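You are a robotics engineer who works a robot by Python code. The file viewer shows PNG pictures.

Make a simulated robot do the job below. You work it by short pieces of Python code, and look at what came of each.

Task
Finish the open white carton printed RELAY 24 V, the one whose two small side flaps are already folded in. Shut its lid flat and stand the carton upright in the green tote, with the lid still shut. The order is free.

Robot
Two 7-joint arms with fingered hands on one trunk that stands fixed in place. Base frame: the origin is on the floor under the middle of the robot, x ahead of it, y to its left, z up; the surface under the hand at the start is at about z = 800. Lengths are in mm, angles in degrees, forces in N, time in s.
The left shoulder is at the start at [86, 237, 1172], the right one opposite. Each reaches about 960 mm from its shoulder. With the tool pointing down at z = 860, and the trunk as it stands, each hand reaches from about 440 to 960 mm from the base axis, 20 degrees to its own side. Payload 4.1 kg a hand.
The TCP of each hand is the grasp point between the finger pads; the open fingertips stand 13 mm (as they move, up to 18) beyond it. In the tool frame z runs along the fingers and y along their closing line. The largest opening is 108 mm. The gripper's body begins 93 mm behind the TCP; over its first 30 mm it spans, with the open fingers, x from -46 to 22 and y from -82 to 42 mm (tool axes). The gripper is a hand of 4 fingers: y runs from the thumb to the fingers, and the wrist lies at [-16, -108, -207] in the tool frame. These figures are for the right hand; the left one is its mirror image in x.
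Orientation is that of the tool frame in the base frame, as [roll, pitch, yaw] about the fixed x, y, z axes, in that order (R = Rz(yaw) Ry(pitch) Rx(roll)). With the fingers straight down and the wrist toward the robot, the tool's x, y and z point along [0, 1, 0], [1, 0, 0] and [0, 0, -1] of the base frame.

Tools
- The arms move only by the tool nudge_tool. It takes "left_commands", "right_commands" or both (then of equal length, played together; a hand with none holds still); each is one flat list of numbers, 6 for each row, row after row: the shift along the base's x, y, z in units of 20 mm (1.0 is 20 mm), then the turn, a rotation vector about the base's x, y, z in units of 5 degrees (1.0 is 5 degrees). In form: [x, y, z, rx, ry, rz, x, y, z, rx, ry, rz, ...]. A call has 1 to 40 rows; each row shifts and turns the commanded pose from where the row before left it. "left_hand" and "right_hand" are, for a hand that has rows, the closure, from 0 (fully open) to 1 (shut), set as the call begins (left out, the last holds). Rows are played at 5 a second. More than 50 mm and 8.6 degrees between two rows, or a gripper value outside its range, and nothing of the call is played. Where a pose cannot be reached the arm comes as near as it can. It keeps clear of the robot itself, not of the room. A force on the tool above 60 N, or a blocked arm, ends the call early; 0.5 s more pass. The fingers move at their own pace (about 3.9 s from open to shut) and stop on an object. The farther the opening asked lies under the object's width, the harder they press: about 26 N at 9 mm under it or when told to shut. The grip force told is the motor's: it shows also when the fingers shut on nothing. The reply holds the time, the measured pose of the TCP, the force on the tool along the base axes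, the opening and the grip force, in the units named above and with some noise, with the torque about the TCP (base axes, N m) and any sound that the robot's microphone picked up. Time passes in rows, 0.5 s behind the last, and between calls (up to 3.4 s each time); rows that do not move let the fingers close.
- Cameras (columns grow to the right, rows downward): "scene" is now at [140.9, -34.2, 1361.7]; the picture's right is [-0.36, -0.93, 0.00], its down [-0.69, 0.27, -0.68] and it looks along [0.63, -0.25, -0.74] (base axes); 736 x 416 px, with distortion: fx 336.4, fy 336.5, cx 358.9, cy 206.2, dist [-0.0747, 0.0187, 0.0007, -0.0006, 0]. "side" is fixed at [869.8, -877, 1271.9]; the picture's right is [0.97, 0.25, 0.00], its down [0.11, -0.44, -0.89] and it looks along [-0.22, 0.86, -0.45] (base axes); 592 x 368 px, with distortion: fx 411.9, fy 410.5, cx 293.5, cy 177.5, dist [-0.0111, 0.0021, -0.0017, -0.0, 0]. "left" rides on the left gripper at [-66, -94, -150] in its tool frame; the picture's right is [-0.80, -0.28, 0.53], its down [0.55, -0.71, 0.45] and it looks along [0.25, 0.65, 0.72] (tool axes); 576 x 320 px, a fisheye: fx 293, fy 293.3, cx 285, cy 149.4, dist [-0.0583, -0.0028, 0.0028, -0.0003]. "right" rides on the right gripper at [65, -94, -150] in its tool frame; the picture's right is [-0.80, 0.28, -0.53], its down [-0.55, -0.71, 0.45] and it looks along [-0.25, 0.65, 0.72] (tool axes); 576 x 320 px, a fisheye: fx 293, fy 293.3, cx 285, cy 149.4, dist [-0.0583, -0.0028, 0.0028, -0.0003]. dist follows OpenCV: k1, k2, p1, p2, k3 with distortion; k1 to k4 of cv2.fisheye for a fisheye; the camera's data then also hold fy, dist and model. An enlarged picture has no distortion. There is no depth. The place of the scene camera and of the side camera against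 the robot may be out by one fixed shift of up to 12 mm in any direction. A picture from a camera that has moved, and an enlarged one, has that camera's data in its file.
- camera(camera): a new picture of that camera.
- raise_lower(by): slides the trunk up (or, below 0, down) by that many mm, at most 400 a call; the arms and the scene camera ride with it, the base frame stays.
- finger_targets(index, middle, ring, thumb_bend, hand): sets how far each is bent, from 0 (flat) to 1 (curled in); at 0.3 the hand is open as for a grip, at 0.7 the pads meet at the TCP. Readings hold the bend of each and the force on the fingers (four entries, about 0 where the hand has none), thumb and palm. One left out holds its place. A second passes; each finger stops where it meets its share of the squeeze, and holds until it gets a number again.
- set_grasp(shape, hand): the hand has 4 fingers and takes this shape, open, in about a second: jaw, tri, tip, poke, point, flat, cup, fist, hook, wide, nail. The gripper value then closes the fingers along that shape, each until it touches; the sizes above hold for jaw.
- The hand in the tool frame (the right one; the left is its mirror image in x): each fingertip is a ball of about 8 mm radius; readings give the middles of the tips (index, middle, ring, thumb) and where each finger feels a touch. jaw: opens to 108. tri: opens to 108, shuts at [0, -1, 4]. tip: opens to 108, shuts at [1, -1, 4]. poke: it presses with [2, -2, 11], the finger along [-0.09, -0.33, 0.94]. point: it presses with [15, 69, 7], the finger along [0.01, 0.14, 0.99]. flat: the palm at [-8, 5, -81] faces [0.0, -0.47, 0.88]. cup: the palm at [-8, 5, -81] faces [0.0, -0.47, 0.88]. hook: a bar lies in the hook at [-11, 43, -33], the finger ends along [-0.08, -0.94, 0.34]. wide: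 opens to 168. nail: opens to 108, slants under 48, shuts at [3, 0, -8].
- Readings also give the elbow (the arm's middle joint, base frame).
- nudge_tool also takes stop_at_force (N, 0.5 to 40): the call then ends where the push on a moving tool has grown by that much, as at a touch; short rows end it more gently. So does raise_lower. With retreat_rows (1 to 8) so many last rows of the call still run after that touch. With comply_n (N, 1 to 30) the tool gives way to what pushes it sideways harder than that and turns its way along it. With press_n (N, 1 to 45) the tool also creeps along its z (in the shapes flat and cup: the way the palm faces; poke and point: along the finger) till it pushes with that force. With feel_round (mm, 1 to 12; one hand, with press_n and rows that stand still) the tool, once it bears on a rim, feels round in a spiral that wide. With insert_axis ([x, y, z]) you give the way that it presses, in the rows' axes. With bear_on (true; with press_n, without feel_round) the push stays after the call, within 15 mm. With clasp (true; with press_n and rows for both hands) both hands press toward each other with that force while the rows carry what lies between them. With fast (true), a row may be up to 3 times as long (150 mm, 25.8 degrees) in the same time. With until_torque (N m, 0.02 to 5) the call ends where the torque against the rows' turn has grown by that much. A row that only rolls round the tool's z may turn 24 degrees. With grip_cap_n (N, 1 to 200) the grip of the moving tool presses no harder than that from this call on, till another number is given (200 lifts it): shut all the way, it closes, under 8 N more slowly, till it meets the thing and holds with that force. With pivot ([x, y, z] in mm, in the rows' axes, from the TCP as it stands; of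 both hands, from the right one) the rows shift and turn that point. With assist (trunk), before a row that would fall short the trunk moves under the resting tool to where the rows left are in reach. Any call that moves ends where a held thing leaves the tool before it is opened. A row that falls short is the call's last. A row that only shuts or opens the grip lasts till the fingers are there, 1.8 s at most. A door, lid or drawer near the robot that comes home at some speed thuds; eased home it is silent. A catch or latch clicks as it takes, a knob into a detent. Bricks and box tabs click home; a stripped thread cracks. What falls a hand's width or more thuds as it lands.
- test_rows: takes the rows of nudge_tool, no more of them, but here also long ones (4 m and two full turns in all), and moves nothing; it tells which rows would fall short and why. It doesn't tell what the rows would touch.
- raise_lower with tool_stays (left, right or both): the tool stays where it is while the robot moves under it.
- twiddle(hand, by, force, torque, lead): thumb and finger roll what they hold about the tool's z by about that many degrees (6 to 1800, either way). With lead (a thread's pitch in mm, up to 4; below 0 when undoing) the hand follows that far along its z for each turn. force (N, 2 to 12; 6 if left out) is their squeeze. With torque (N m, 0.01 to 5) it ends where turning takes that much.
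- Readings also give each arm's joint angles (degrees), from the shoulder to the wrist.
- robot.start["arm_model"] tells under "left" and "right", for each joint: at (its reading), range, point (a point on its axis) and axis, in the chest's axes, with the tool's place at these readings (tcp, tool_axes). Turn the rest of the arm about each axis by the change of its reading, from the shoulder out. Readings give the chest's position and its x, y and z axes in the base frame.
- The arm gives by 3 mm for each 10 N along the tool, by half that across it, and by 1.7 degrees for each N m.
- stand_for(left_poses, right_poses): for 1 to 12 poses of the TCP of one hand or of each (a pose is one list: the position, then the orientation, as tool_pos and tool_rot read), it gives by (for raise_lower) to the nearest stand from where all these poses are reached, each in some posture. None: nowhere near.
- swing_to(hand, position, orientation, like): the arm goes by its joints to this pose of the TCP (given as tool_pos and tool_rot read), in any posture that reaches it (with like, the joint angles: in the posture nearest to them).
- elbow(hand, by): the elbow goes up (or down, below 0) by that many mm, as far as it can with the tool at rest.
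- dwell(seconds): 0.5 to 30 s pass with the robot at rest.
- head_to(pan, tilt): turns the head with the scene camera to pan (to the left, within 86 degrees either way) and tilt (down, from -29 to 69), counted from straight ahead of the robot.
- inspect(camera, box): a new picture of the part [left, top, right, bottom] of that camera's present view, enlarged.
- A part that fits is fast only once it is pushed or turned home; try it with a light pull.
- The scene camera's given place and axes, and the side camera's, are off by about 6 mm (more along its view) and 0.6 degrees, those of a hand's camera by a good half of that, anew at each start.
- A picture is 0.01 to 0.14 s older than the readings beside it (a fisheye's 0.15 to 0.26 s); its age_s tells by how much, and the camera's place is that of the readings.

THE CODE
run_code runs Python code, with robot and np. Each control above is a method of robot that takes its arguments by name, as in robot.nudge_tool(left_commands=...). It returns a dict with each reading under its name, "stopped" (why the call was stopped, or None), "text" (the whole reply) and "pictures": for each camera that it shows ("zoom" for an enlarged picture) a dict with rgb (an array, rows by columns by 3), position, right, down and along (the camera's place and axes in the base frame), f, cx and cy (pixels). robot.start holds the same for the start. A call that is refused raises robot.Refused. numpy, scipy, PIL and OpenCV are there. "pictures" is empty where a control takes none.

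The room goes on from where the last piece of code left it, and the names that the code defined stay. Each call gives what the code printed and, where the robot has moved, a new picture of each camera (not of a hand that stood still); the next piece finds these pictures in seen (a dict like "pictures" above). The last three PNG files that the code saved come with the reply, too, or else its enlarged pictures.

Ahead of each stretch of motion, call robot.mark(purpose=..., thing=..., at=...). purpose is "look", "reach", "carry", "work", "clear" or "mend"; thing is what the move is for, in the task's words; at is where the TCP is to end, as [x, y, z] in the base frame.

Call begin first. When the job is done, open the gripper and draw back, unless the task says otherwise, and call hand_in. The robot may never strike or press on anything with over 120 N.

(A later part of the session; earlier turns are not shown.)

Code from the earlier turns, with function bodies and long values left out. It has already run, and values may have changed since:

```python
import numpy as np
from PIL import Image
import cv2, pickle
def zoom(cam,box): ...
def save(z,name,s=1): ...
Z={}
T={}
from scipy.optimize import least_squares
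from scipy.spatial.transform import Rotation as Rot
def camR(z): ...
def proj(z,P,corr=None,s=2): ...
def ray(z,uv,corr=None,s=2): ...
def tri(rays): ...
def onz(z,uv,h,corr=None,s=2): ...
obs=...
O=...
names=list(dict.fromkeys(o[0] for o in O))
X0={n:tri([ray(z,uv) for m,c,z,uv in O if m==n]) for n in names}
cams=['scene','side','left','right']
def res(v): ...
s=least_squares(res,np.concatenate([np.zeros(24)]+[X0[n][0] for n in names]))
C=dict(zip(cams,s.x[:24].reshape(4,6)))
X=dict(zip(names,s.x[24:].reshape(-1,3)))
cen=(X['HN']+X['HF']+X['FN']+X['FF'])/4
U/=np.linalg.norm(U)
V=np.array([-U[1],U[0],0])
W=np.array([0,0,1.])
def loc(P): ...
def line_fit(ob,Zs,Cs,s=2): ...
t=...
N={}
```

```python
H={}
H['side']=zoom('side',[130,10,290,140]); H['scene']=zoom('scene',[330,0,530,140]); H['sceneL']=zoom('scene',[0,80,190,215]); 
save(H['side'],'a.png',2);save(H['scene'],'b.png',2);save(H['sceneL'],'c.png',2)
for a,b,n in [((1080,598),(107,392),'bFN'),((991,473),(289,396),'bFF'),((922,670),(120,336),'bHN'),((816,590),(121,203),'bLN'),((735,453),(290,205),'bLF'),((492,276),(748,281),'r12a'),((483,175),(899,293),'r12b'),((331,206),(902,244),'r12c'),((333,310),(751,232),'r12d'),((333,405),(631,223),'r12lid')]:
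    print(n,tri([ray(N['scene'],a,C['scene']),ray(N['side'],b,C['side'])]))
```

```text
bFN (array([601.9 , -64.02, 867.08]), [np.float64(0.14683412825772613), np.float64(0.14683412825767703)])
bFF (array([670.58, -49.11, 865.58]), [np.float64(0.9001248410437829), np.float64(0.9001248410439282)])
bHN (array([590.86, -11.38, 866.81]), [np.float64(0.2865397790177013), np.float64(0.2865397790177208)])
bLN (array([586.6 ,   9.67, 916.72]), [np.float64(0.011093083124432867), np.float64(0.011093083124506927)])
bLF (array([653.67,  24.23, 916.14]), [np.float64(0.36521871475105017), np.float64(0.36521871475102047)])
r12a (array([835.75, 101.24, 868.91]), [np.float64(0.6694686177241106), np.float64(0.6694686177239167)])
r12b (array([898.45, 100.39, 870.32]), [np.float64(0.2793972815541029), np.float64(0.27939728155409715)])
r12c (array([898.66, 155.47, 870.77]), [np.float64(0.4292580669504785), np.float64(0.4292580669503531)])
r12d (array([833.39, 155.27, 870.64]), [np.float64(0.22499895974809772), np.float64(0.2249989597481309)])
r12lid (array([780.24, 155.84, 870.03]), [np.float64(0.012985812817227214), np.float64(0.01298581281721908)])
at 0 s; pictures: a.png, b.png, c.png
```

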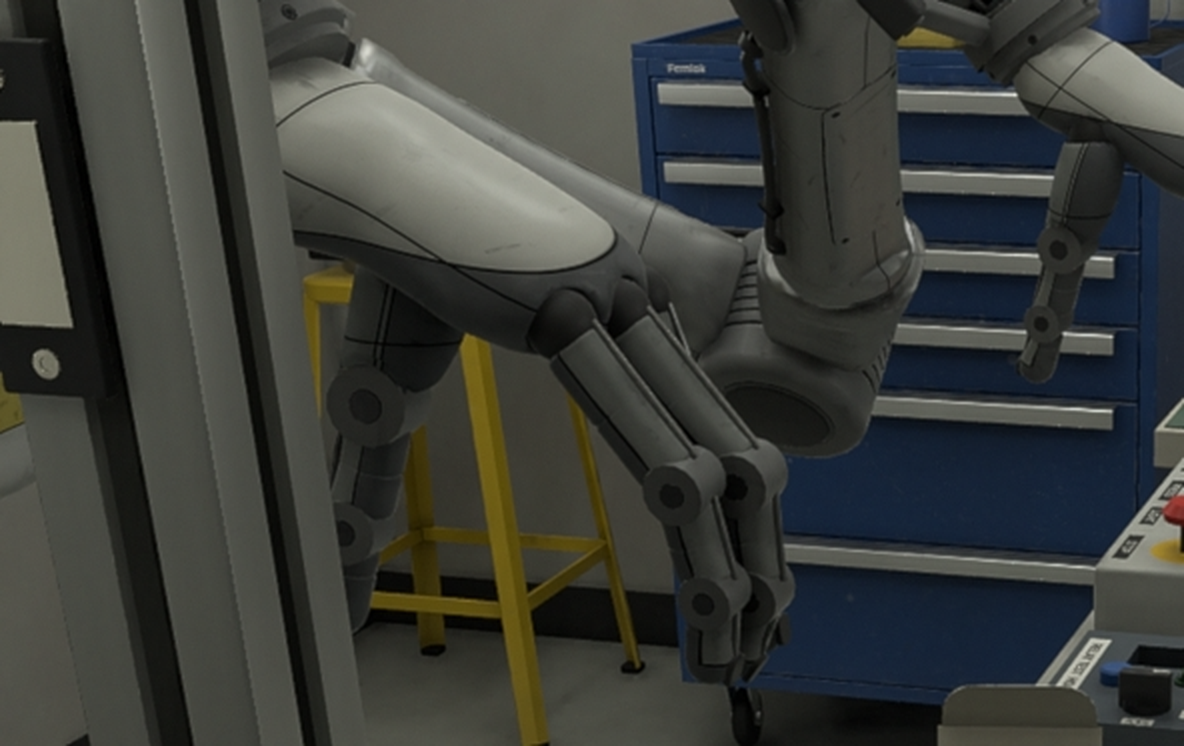

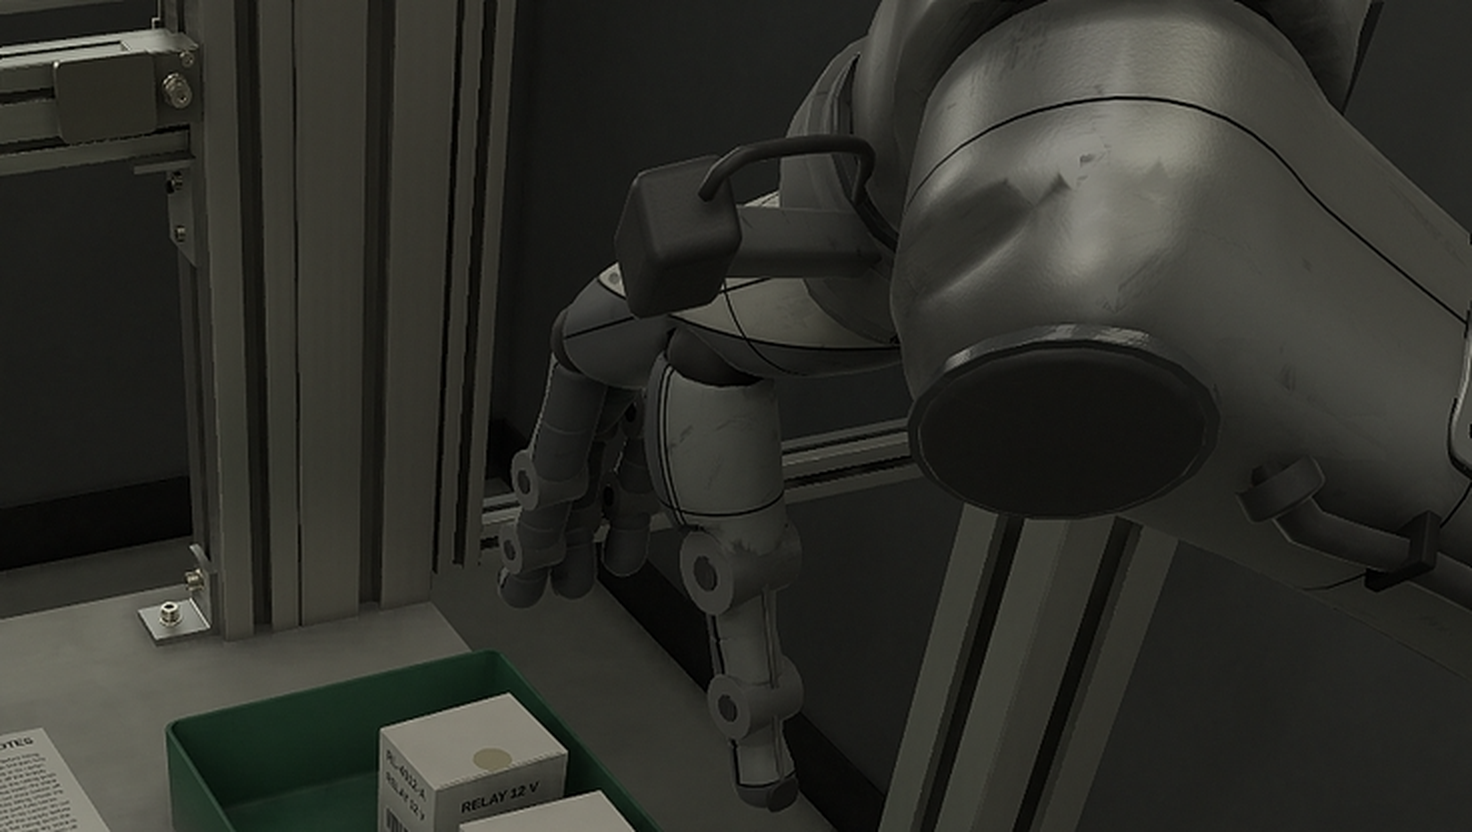

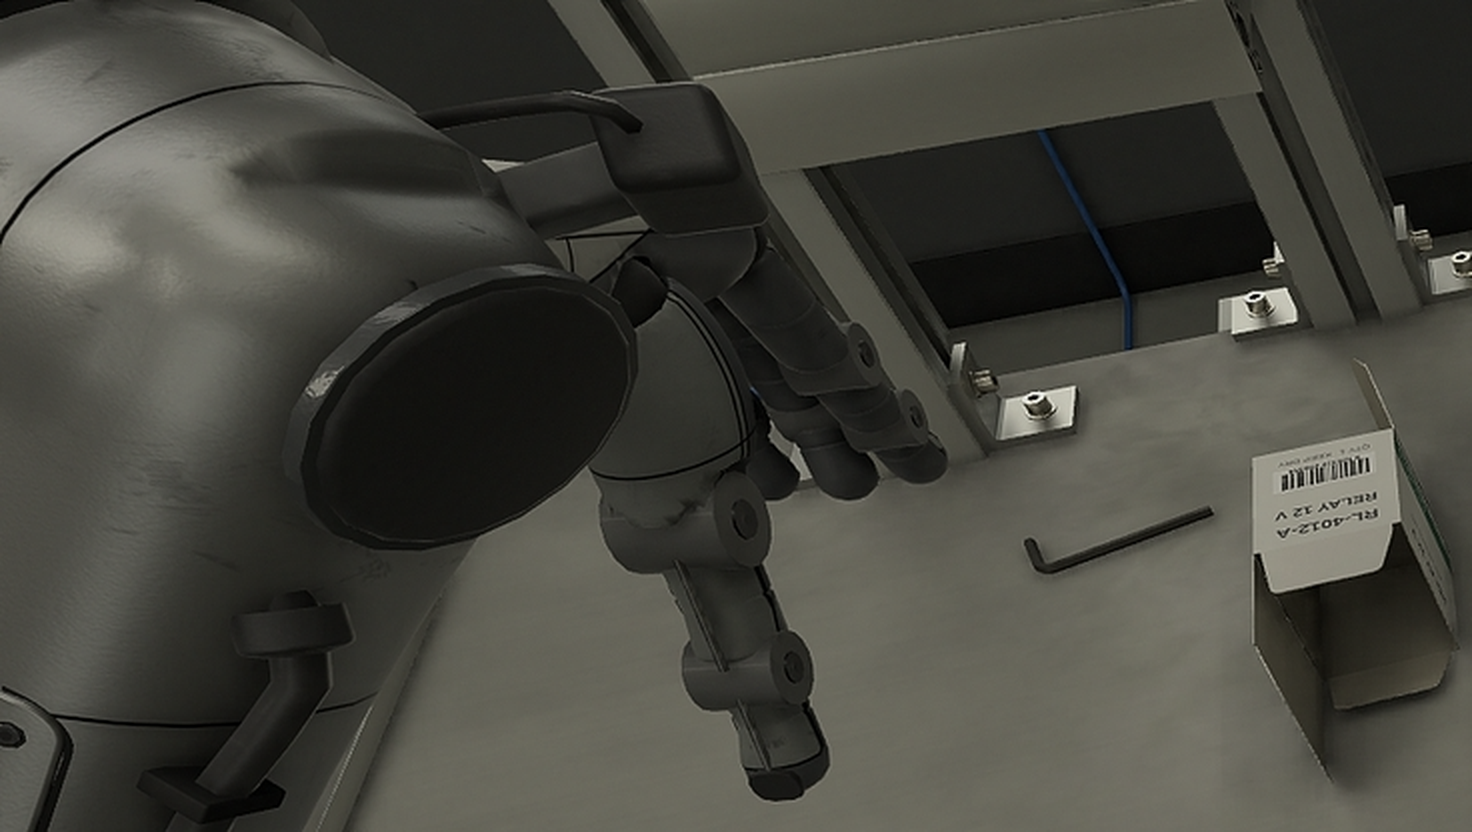

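```python
S=robot.start
def pose(r,h): return np.array(r[h+'_tool_pos'],float),Rot.from_euler('xyz',r[h+'_tool_rot'],degrees=True).as_matrix()
def tips(r,h):
    p,R=pose(r,h); return p+np.array(r[h+'_fingertips'])@R.T
print(proj(H['scene'],tips(S,'right'),C['scene']),'seen (522,584),(573,577),(627,555),(768,780)')
print(proj(H['sceneL'],tips(S,'left'),C['scene']),'seen (918,455),(848,470),(770,472),(790,760)')
print(proj(H['side'],tips(S,'right'),C['side']),'ring (712,660)'); print(proj(H['side'],tips(S,'left'),C['side']),'thumb (1038,365)')
p,R=pose(S,'right')
def onplane(z,uv,c,p0,n,s=2):
    o,d=ray(z,uv,c,s); return o+d*((p0-o)@n)/(d@n)
for n,uv,x in [('ringMCP',(563,320),-36),('ringPIP',(672,495),-41),('ringDIP',(703,603),-38),('palm1',(520,350),-40),('palm2',(440,322),-40),('palm3',(340,260),-40),('thMCP',(366,405),-18),('thIP',(345,533),-15),('top',(600,210),-15),('top2',(380,85),-15)]:
    print(n,(onplane(H['side'],uv,C['side'],p+R[:,0]*x,R[:,0])-p)@R)
for n,uv,x in [('idxMCP',(575,340),14),('idxPIP',(522,480),21),('idxDIP',(510,549),18),('thMCP',(706,573),10),('thIP',(726,707),4)]:
    print(n,(onplane(H['scene'],uv,C['scene'],p+R[:,0]*x,R[:,0])-p)@R)
# arm model
AM=S['arm_model']
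def fk(h,q,r=None):
    r=r or S
    m=AM[h]; Rm=np.eye(3); t=np.zeros(3); pts=[]
    for i in range(7):
        a=np.array(m['axis'][i]);a=a/np.linalg.norm(a); pt=np.array(m['point'][i])
        pts.append(Rm@pt+t)
        Ri=Rot.from_rotvec(a*np.radians(q[i]-m['at'][i])).as_matrix()
        t=Rm@(pt-Ri@pt)+t; Rm=Rm@Ri
    CA=np.array(r['chest axes']).T; cp=np.array(r['chest position'])
    return CA@(Rm@np.array(m['tcp'])+t)+cp, CA@Rm@np.array(m['tool_axes']).T, np.array(pts)@CA.T+cp
print(fk('right',S['right_joint angles']))
r=robot.test_rows(right_commands=[11,13,-8,3,0,-1.4]); print(r)
```

```text
[[520.53 587.6 ]
 [572.98 575.5 ]
 [624.53 552.29]
 [760.84 777.81]] seen (522,584),(573,577),(627,555),(768,780)
[[915.42 455.13]
 [838.93 470.21]
 [760.01 474.81]
 [784.2  753.38]] seen (918,455),(848,470),(770,472),(790,760)
[[760.63 627.26]
 [739.38 650.08]
 [715.83 658.21]
 [342.79 605.61]] ring (712,660)
[[1286.11  390.8 ]
 [1295.29  382.38]
 [1299.79  365.43]
 [1038.83  365.27]] thumb (1038,365)
ringMCP [-36.    31.4  -88.73]
ringPIP [-41.    59.19 -47.42]
ringDIP [-38.    64.09 -18.44]
palm1 [-40.    20.82 -81.63]
palm2 [-40.    -0.39 -87.54]
palm3 [ -40.    -26.06 -101.67]
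thMCP [-18.   -37.55 -59.52]
thIP [-15.   -51.33 -22.5 ]
top [ -15.     34.23 -112.08]
top2 [ -15.    -22.98 -140.49]
idxMCP [ 14.    32.37 -84.78]
idxPIP [ 21.    43.16 -41.49]
idxDIP [ 18.    52.99 -14.52]
thMCP [ 10.   -42.33 -53.41]
thIP [  4.   -53.27 -18.62]
(array([ 563.78, -295.3 , 1068.37]), array([[ 0.,  1.,  0.],
       [ 1., -0.,  0.],
       [ 0.,  0., -1.]]), array([[  69.67, -165.81, 1165.32],
       [  84.79, -237.62, 1171.12],
       [ 139.26, -334.53, 1142.22],
       [ 293.11, -549.26, 1087.15],
       [ 350.42, -470.22, 1138.31],
       [ 454.6 , -311.54, 1274.79],
       [ 487.91, -311.52, 1231.02]]))
{'stopped': None, 'text': 'every row is in reach\nright fingertips at the last pose, as now bent (base frame): [[849.0, -33.0, 904.0], [847.0, -51.0, 899.0], [845.0, -69.0, 898.0], [725.0, -34.0, 903.0]]', 'every row is in reach': '', 'right fingertips at the last pose, as now bent (base frame)': [[849.0, -33.0, 904.0], [847.0, -51.0, 899.0], [845.0, -69.0, 898.0], [725.0, -34.0, 903.0]], 'pictures': {}}
at 0 s; pictures: scene, side
```

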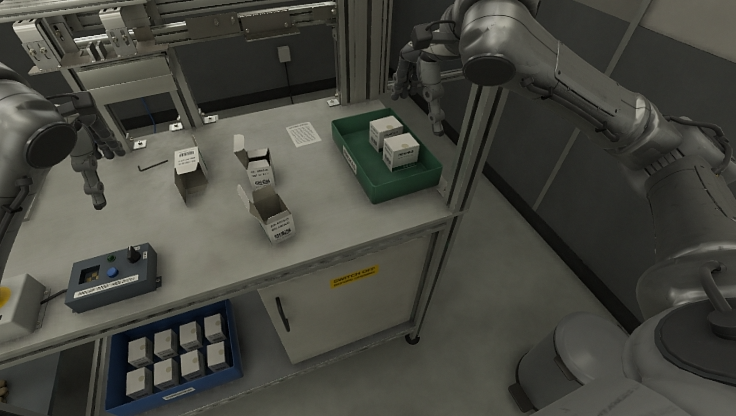

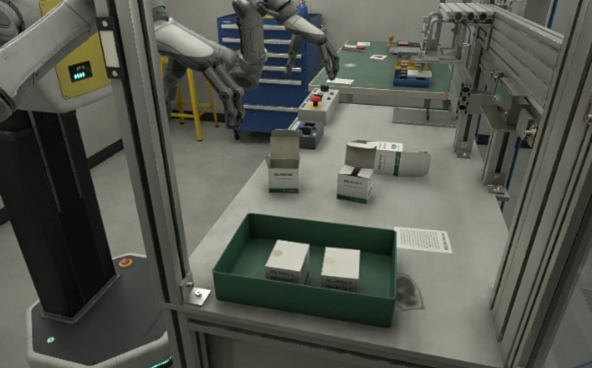

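```python
R0=np.array([[0,1,0],[1,0,0],[0,0,-1.]])
def rx(a): return Rot.from_euler('x',a,degrees=True).as_matrix()
def ry(a): return Rot.from_euler('y',a,degrees=True).as_matrix()
def rz(a): return Rot.from_euler('z',a,degrees=True).as_matrix()
def eul(R): return Rot.from_matrix(R).as_euler('xyz',degrees=True)
def wl(u,v,z): return cen+U*u+V*v+W*z
def rows_from(P):
    out=[]
    for (p0,Ra),(p1,Rb) in zip(P[:-1],P[1:]):
        out+=list((np.array(p1)-p0)/20)+list(np.degrees(Rot.from_matrix(Rb@Ra.T).as_rotvec())/5)
    return [float(x) for x in out]
yaw0=-7.1
for tilt,pit in [(20,8),(28,8)]:
    G=rx(tilt)@ry(-pit)@R0
    Rg=rz(yaw0)@G; pg=wl(0,-11,-12)
    P=[pose(S,'right'),(pg-Rg[:,2]*70,Rg),(pg,Rg),(pg+[0,0,100],Rg),(np.array([740,-180,960.]),rz(-45)@G),(np.array([660,-310,960.]),rz(-90)@G),(np.array([660,-310,858.]),rz(-90)@G)]
    print(Rg[:,2],robot.test_rows(right_commands=rows_from(P))['text'])
tipL=np.array([-15,68,-1.])
for yw,pit in [(-97,10),(-75,10),(-60,10)]:
    Rl=rz(yw)@ry(-pit)@R0
    P=[pose(S,'left')]+[(wl(0,v,z)-Rl@tipL,Rl) for v,z in [(60,80),(55,40),(20,48),(-12,8)]]
    print(robot.test_rows(left_commands=rows_from(P))['text'])
HC=zoom('right',[200,80,420,320]); save(HC,'a.png',2)
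PS=zoom('side',[60,0,330,368]); save(PS,'b.png',2)
PR=zoom('right',[200,200,576,320]); save(PR,'c.png',2)
```

```text
[ 0.18  0.32 -0.93] every row is in reach
right fingertips at the last pose, as now bent (base frame): [[664.0, -371.0, 867.0], [647.0, -372.0, 861.0], [628.0, -371.0, 859.0], [655.0, -250.0, 848.0]]
[ 0.2   0.44 -0.87] every row is in reach
right fingertips at the last pose, as now bent (base frame): [[663.0, -371.0, 868.0], [647.0, -372.0, 860.0], [629.0, -371.0, 855.0], [656.0, -250.0, 847.0]]
left hand would fall short: row 1, 2, 3, 4 (row 1: the arm is stretched; short by 26.0 mm and 10.0 degrees; no clear posture reaches the last pose from here; with assist the robot looks for a place from which the rows are in reach)
left fingertips at the last pose, as now bent (base frame): [[803.0, -36.0, 869.0], [822.0, -40.0, 869.0], [840.0, -41.0, 873.0], [834.0, 81.0, 849.0]]
every row is in reach
left fingertips at the last pose, as now bent (base frame): [[801.0, -34.0, 869.0], [820.0, -30.0, 869.0], [837.0, -25.0, 873.0], [785.0, 86.0, 849.0]]
every row is in reach
left fingertips at the last pose, as now bent (base frame): [[799.0, -33.0, 869.0], [816.0, -25.0, 869.0], [831.0, -15.0, 873.0], [752.0, 79.0, 849.0]]
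at 0 s; pictures: scene, side, a.png, b.png, c.png
```

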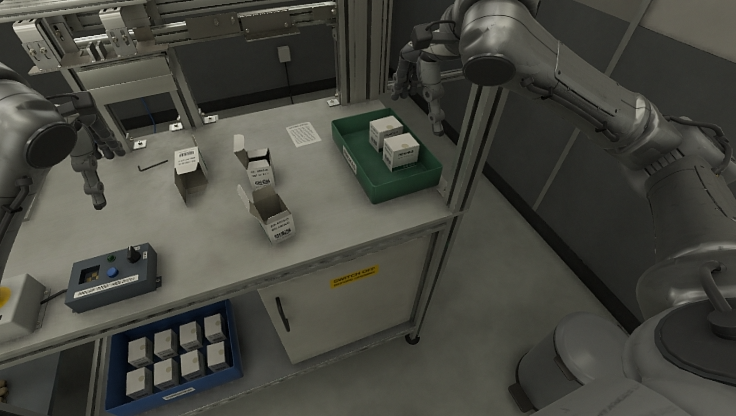

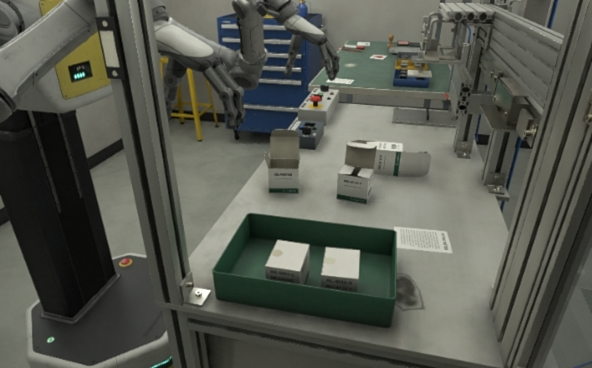

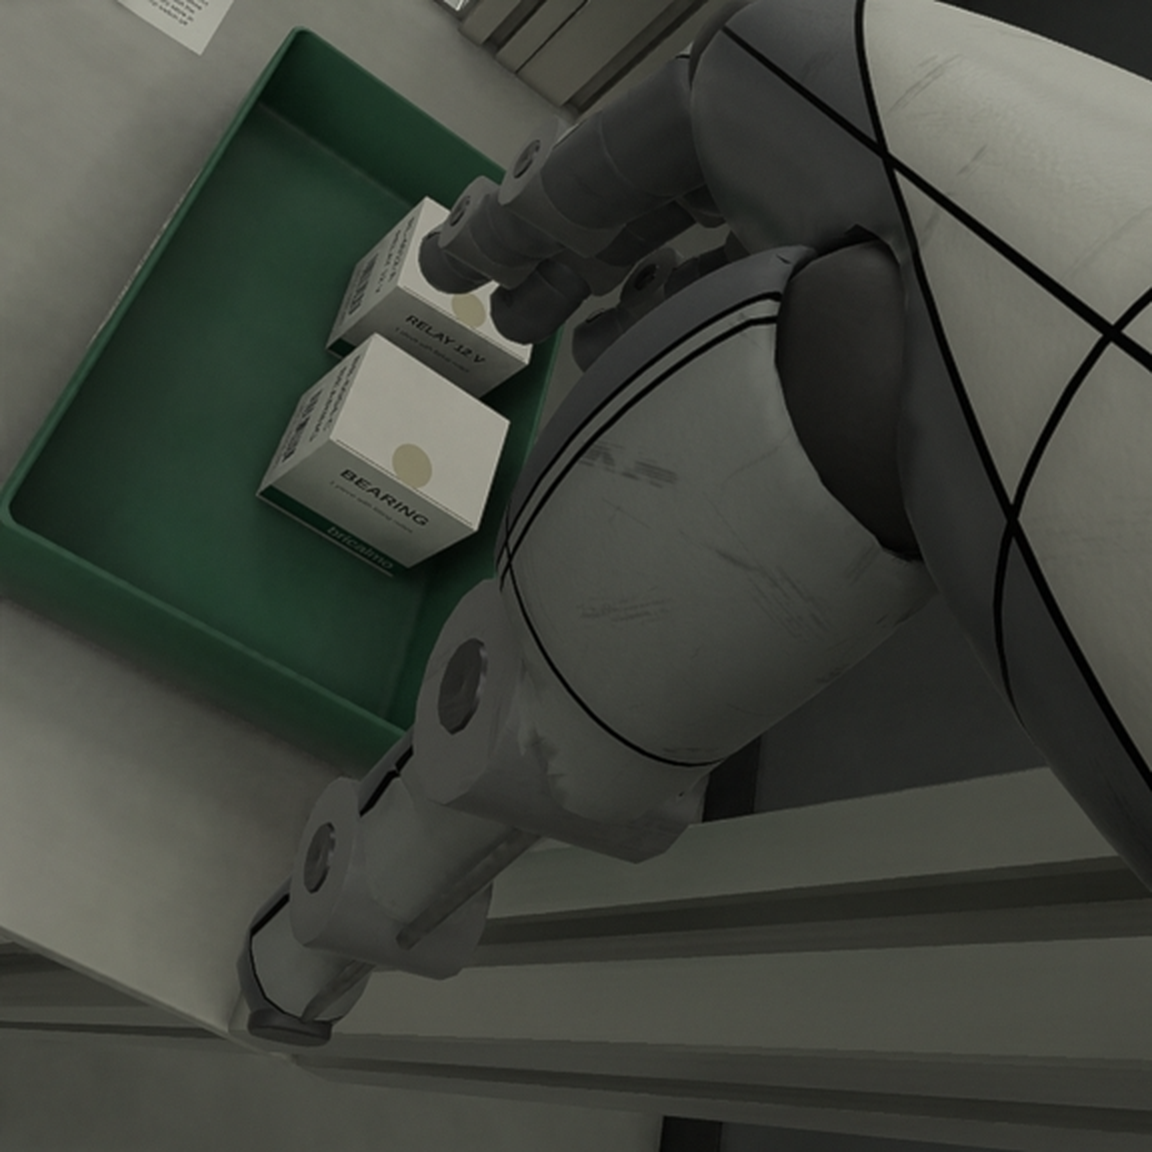

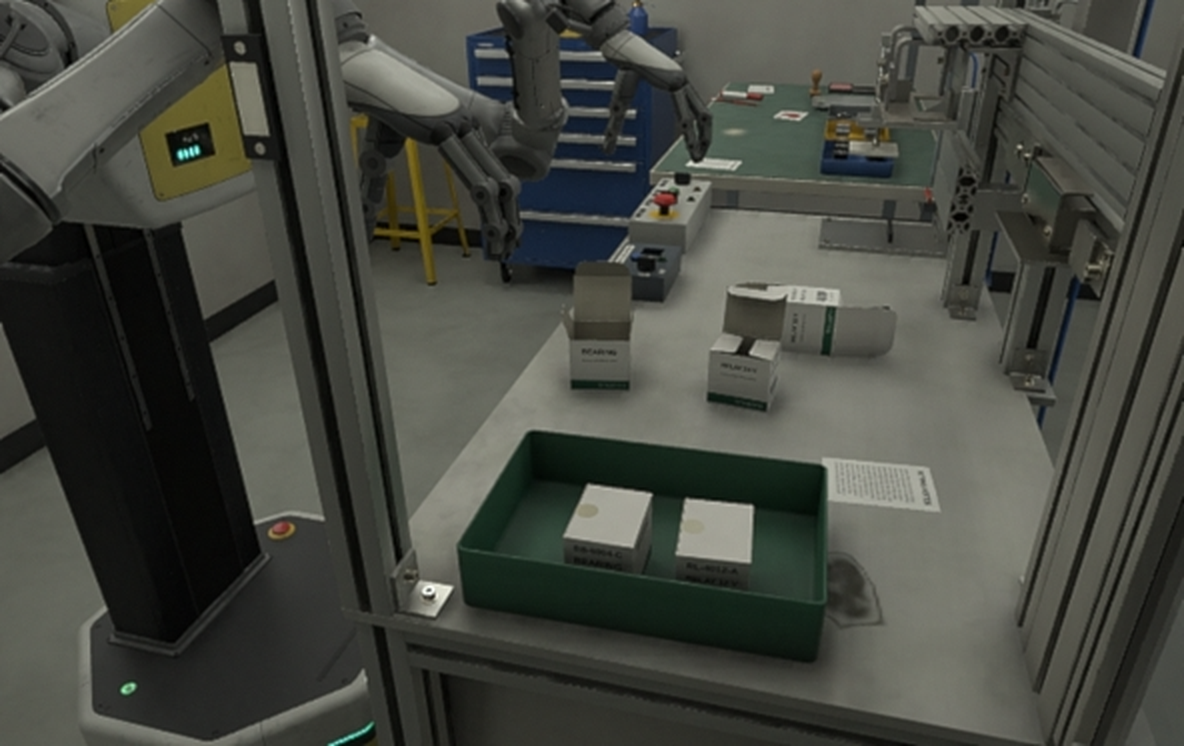

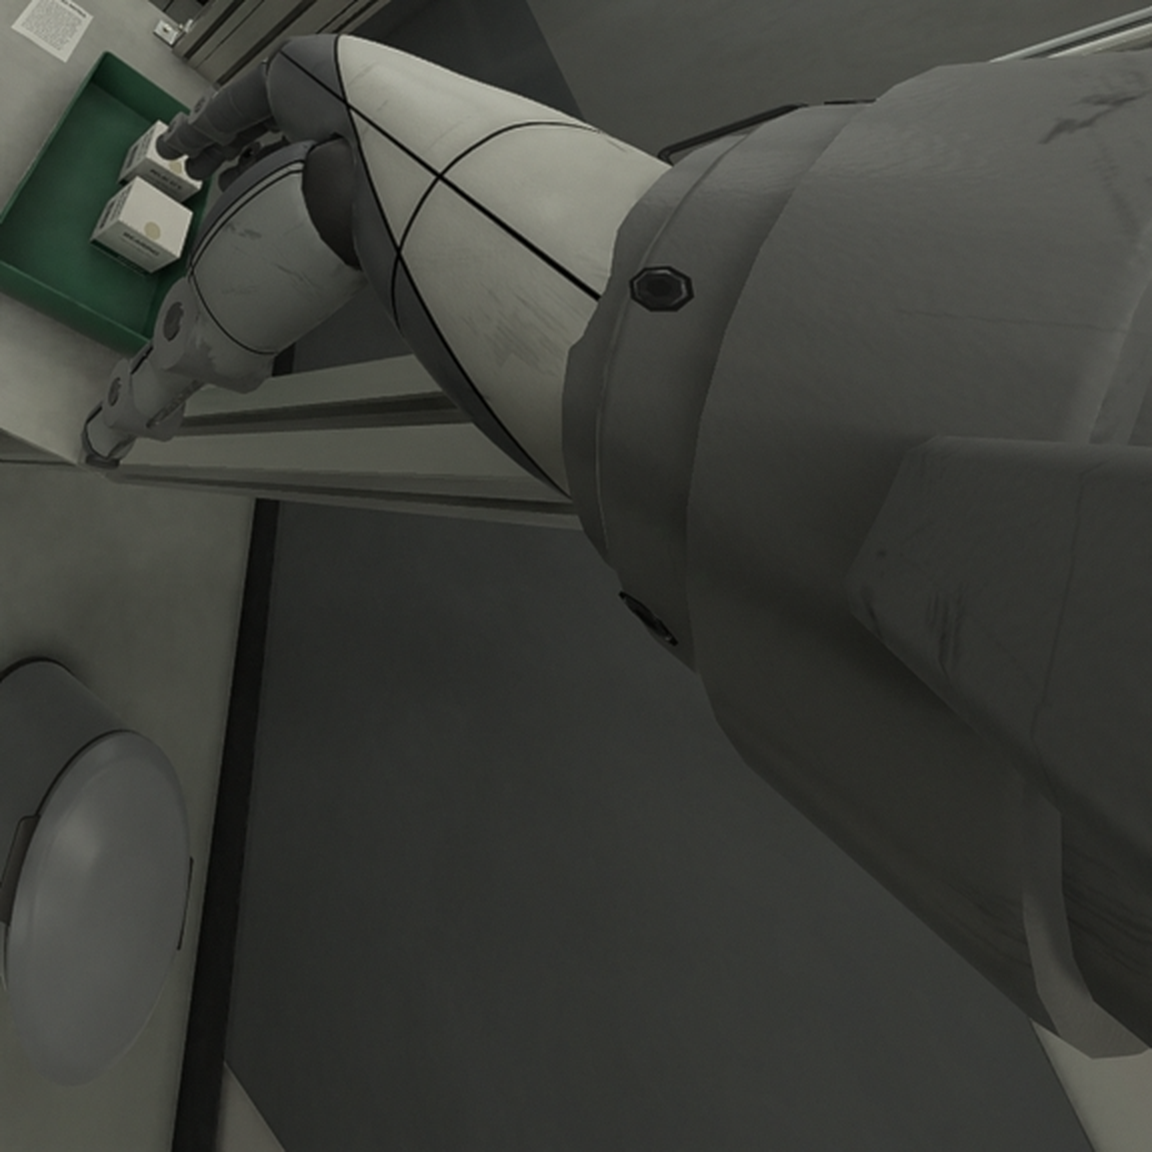

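```python
p,R=pose(S,'right')
for n,a,b in [('idxPIP',(522,480),(526,158)),('idxDIP',(510,549),(460,209)),('thMCP',(706,573),(462,685)),('thIP',(726,707),(320,857))]:
    x,e=tri([ray(H['scene'],a,C['scene']),ray(HC,b,C['right'])]); print(n,(x-p)@R,e[0])
print('post',[onz(PS,uv,800.5,C['side']) for uv in [(345,607),(398,612)]], onz(N['full'],(885,426),800.5,C['scene']),onz(N['full'],(920,420),800.5,C['scene']))
from scipy.spatial.transform import Slerp
def ik(h,q,pt,Rt,r=None,n=30):
    q=np.array(q,float); rng=np.array(AM[h]['range'])
    for _ in range(n):
        p,R,pts=fk(h,q,r); e=np.r_[(pt-p)/300,Rot.from_matrix(Rt@R.T).as_rotvec()]
        if np.linalg.norm(e)<1e-3: break
        J=np.zeros((6,7))
        for i in range(7):
            d=q.copy();d[i]+=0.1;p2,R2,_=fk(h,d,r);J[:,i]=np.r_[(p2-p)/300,Rot.from_matrix(R2@np.linalg.inv(R)).as_rotvec()]/np.radians(0.1)
        q=np.clip(q+np.degrees(J.T@np.linalg.solve(J@J.T+1e-4*np.eye(6),e)),rng[:,0],rng[:,1])
    return q,np.linalg.norm(e)
def postdist(pts):
    out=[]
    for a,b in [(1,3),(3,5),(5,6)]:
        P=np.linspace(pts[a],pts[b],20)[:,:2]; d=np.maximum(np.abs(P-[550,-430])-23,0); out.append(np.linalg.norm(d,axis=1).min())
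    return np.array(out)
def bez(ctrl,Ra,Rb,n,r0=0,r1=1,ease=True):
    ctrl=np.array(ctrl,float); ts=np.linspace(0,1,200)
    def B(t):
        c=ctrl.copy()
        while len(c)>1: c=c[:-1]*(1-t)+c[1:]*t
        return c[0]
    Q=np.array([B(t) for t in ts]); L=np.r_[0,np.cumsum(np.linalg.norm(np.diff(Q,axis=0),axis=1))]; L/=L[-1]
    sl=Slerp([0,1],Rot.from_matrix([Ra,Rb])); out=[]
    for t in np.linspace(0,1,n+1):
        s=(0.75*(0.5-0.5*np.cos(np.pi*t))+0.25*t) if ease else t
        out.append((B(np.interp(s,L,ts)),sl(np.clip((s-r0)/(r1-r0),0,1)).as_matrix()))
    return out
def chk(P):
    a=np.array(rows_from(P)).reshape(-1,6); print('rows',len(a),'max step',20*np.linalg.norm(a[:,:3],axis=1).max(),5*np.linalg.norm(a[:,3:],axis=1).max())
G=rx(25)@ry(-8)@R0; Rg=rz(yaw0)@G; pg=wl(0,-11,-12)
pre=pg-(rz(yaw0)@rx(25)@R0)[:,2]*65
PRr=bez([p,p+[40,130,0],pre+[-40,-25,60],pre],R,Rg,13); chk(PRr)
q=S['right_joint angles']
for pp,RR in PRr:
    q,e=ik('right',q,pp,RR); pts=fk('right',q)[2]; print(pp,q.round(),pts[3].round(),postdist(pts).round())
```

```text
idxPIP [ 20.25  44.73 -40.7 ] 0.08346457243024051
idxDIP [ 18.25  53.57 -14.61] 0.5594220390789251
thMCP [ 12.38 -45.12 -55.2 ] 0.43966627314482304
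thIP [  5.79 -55.62 -20.4 ] 0.10866504202123706
post [array([ 532.43, -447.12,  800.5 ]), array([ 576.19, -441.96,  800.5 ])] [ 536.17 -401.5   800.5 ] [ 529.13 -446.66  800.5 ]
rows 13 max step 40.470083813128 3.0306943022424475
[ 569.3 -295.3 1064. ] [  44.   64.  -20.  134.   60. -101.   60.] [ 295. -547. 1085.] [250. 109. 101.]
[ 572.82 -284.75 1063.8 ] [  45.   62.  -21.  134.   59. -102.   61.] [ 303. -541. 1083.] [241. 111. 109.]
[ 579.9  -267.24 1062.54] [  47.   60.  -23.  133.   57. -102.   63.] [ 316. -530. 1078.] [225. 112. 121.]
[ 591.65 -244.25 1059.03] [  48.   57.  -26.  132.   54. -102.   65.] [ 331. -515. 1071.] [205. 112. 139.]
[ 608.7  -217.98 1052.17] [  50.   53.  -29.  130.   51. -101.   67.] [ 347. -496. 1061.] [185. 110. 159.]
[ 630.77 -190.79 1041.42] [ 51.  49. -32. 126.  47. -99.  69.] [ 362. -474. 1049.] [166. 106. 178.]
[ 656.62 -164.63 1027.  ] [ 52.  45. -35. 122.  42. -95.  70.] [ 374. -453. 1036.] [153. 103. 196.]
[ 684.41 -140.86 1009.68] [ 52.  42. -37. 116.  38. -91.  71.] [ 382. -431. 1023.] [145. 103. 213.]
[ 712.15 -120.22  990.57] [ 52.  38. -38. 110.  34. -86.  71.] [ 388. -411. 1010.] [139. 105. 227.]
[ 737.91 -103.07  970.92] [ 51.  35. -40. 105.  31. -80.  72.] [ 392. -392.  999.] [136. 109. 240.]
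[759.99 -89.49 952.03] [ 51.  32. -41.  99.  28. -75.  72.] [ 394. -376.  989.] [136. 115. 252.]
[777.15 -79.4  935.21] [ 51.  30. -41.  95.  27. -71.  72.] [ 395. -363.  982.] [139. 120. 261.]
[788.73 -72.61 921.85] [ 51.  28. -42.  91.  25. -68.  73.] [ 395. -353.  976.] [142. 125. 268.]
[794.9  -68.86 913.39] [ 50.  27. -42.  89.  24. -66.  73.] [ 395. -348.  972.] [145. 129. 271.]
at 0 s; pictures: none, as the robot has not moved
```

```python
def show(r,hs=('left','right')):
    print('t',r['time_s'],'stopped',r['stopped'])
    for l in r['text'].split('\n'):
        if any(l.startswith(h) for h in hs) or not (l.startswith('left') or l.startswith('right') or l.startswith('chest axes') or l.startswith('head') or l.startswith('trunk')): print(' ',l)
robot.mark(purpose='reach',thing='carton RELAY 24 V',at=[float(x) for x in pg])
r=robot.set_grasp(shape='tri',hand='right')
r=robot.set_grasp(shape='point',hand='left'); show(r)
tipL=np.array(r['left_fingertips'][0])
Rl=rz(-72)@ry(-5)@R0
pl,RL=pose(r,'left')
preL=wl(0,72,52)-Rl@tipL
PL=bez([pl,pl+[60,-10,0],preL+[-30,30,40],preL],RL,Rl,14); chk(PL)
p,R=pose(r,'right')
PRr=bez([p,p+[40,130,0],pre+[-40,-25,60],pre],R,Rg,14); chk(PRr)
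t=robot.test_rows(left_commands=rows_from(PL),right_commands=rows_from(PRr)); print(t['text'])
if t['text'].startswith('every row'):
    r=robot.nudge_tool(left_commands=rows_from(PL),right_commands=rows_from(PRr)); show(r)
```

```text
t 2.5 stopped None
  time_s: 2.5
  left_tool_pos: [639.6, 196.6, 1027.1]
  left_tool_rot: [-179.8, -0.1, 90.0]
  left_ft_force: [-0.2, 0.2, -0.8]
  left_ft_torque: [0.01, -0.01, -0.04]
  left_finger_gap: 0.0
  left_finger_force: 0.1
  left_shape: point
  left_bend: [0.25, 0.96, 0.98, 0.96]
  left_finger forces: [0.0, 0.0, 0.0, 0.0, 0.0, 0.0]
  left_fingertips: [[-14.5, 71.4, -2.5], [11.8, -7.0, -56.3], [27.3, -11.3, -63.6], [-10.1, 36.3, -29.6]]
  left_joint angles: [48.3, 33.6, -22.4, 121.1, 35.0, -114.3, 49.4]
  left_elbow: [384.0, 395.4, 985.9]
  right_tool_pos: [569.6, -295.5, 1063.9]
  right_tool_rot: [-179.9, -0.1, 90.0]
  right_ft_force: [0.2, 1.1, -0.1]
  right_ft_torque: [0.02, -0.02, 0.02]
  right_finger_gap: 105.4
  right_finger_force: 0.1
  right_shape: tri
  right_bend: [0.3, 0.3, 0.95, 0.31]
  right_finger forces: [0.1, 0.0, 0.1, 0.0, 0.0, 0.0]
  right_fingertips: [[10.7, 60.5, 3.9], [-9.8, 61.5, 4.1], [-26.9, -8.0, -60.3], [-6.5, -60.7, 1.9]]
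  right_joint angles: [44.0, 64.2, -19.5, 134.9, 60.3, -101.7, 60.2]
  right_elbow: [292.3, -548.5, 1088.0]
  chest position: [4.3, -0.9, 1165.0]
rows 14 max step 22.490449805187637 7.310676030088839
rows 14 max step 37.386310020667835 2.7914464927522302
every row is in reach
left fingertips at the last pose, as now bent (base frame): [[807.0, 41.0, 918.0], [806.0, 130.0, 965.0], [820.0, 138.0, 972.0], [799.0, 79.0, 942.0]]
right fingertips at the last pose, as now bent (base frame): [[854.0, -69.0, 924.0], [853.0, -87.0, 916.0], [770.0, -115.0, 957.0], [733.0, -63.0, 903.0]]
t 6.5 stopped None
  time_s: 6.5
  left_tool_pos: [799.3, 112.8, 909.5]
  left_tool_rot: [174.7, 0.2, 18.1]
  left_ft_force: [0.8, -0.2, 0.5]
  left_ft_torque: [0.05, 0.02, -0.01]
  left_finger_gap: 0.0
  left_finger_force: 0.0
  left_shape: point
  left_bend: [0.28, 0.99, 1.0, 0.98]
  left_finger forces: [0.0, 0.0, 0.0, 0.0, 0.0, 0.0]
  left_fingertips: [[-15.2, 67.6, -0.5], [10.6, -8.2, -61.1], [26.5, -10.0, -67.9], [-11.6, 33.8, -29.1]]
  left_joint angles: [63.7, 27.2, -30.1, 61.0, 79.8, -76.0, -41.8]
  left_elbow: [442.5, 327.7, 1055.5]
  right_tool_pos: [794.0, -68.6, 916.5]
  right_tool_rot: [171.8, -24.9, 82.8]
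  right_ft_force: [-0.4, -0.9, 0.6]
  right_ft_torque: [0.02, 0.03, 0.0]
  right_finger_gap: 105.4
  right_finger_force: 0.1
  right_shape: tri
  right_bend: [0.3, 0.3, 0.95, 0.31]
  right_finger forces: [0.1, 0.0, 0.1, 0.1, 0.0, 0.0]
  right_fingertips: [[10.7, 60.5, 3.9], [-9.8, 61.5, 4.1], [-26.9, -8.0, -60.3], [-6.5, -60.7, 1.9]]
  right_joint angles: [50.3, 27.9, -41.9, 91.4, 23.8, -67.2, 74.1]
  right_elbow: [396.3, -353.9, 969.7]
  left joints allow a turn about the tool's z of: [20.0, -160.0]
  right joints allow a turn about the tool's z of: [110.0, -50.0]
  chest position: [6.1, -0.2, 1164.9]
at 6 s; pictures: scene, right, left, side
```

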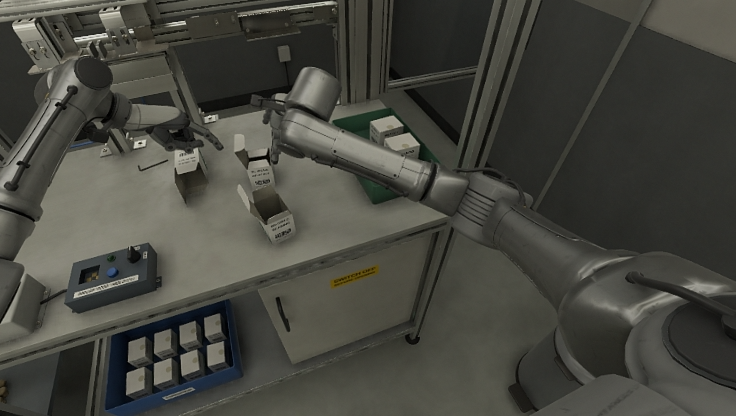

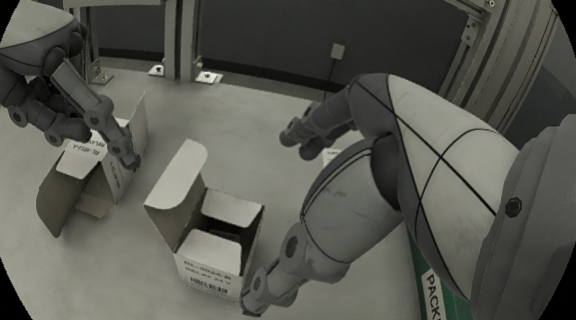

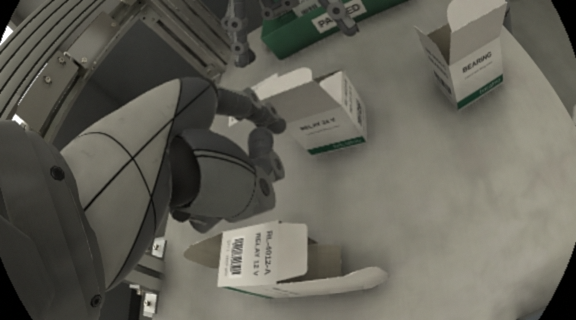

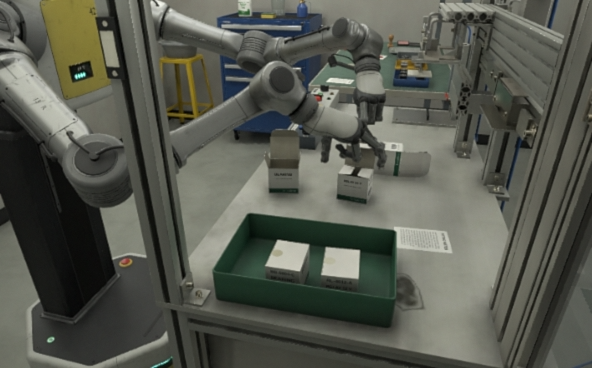

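```python
Z2={}
Z2['right']=zoom('right',[110,125,290,305]); Z2['left']=zoom('left',[235,35,375,175]); Z2['side']=zoom('side',[290,100,440,210])
def overlay(z,c,pts,name,s=2):
    im=np.array(Image.fromarray(z['rgb']).resize((z['rgb'].shape[1]*s,z['rgb'].shape[0]*s),Image.LANCZOS))
    for P in pts:
        u=proj(z,P,C[c],s); cv2.circle(im,(int(round(u[0])),int(round(u[1]))),3,(255,0,0),-1)
    Image.fromarray(im).save(name)
pts=[X[n] for n in ['HN','HF','FN','FF','LN','LF','BFN','BHN']]+list(tips(r,'right'))+list(tips(r,'left'))
for c,n in zip(['right','left','side'],'abc'): overlay(Z2[c],c,pts,n+'.png')
```

```text
at 6 s; pictures: a.png, b.png, c.png
```

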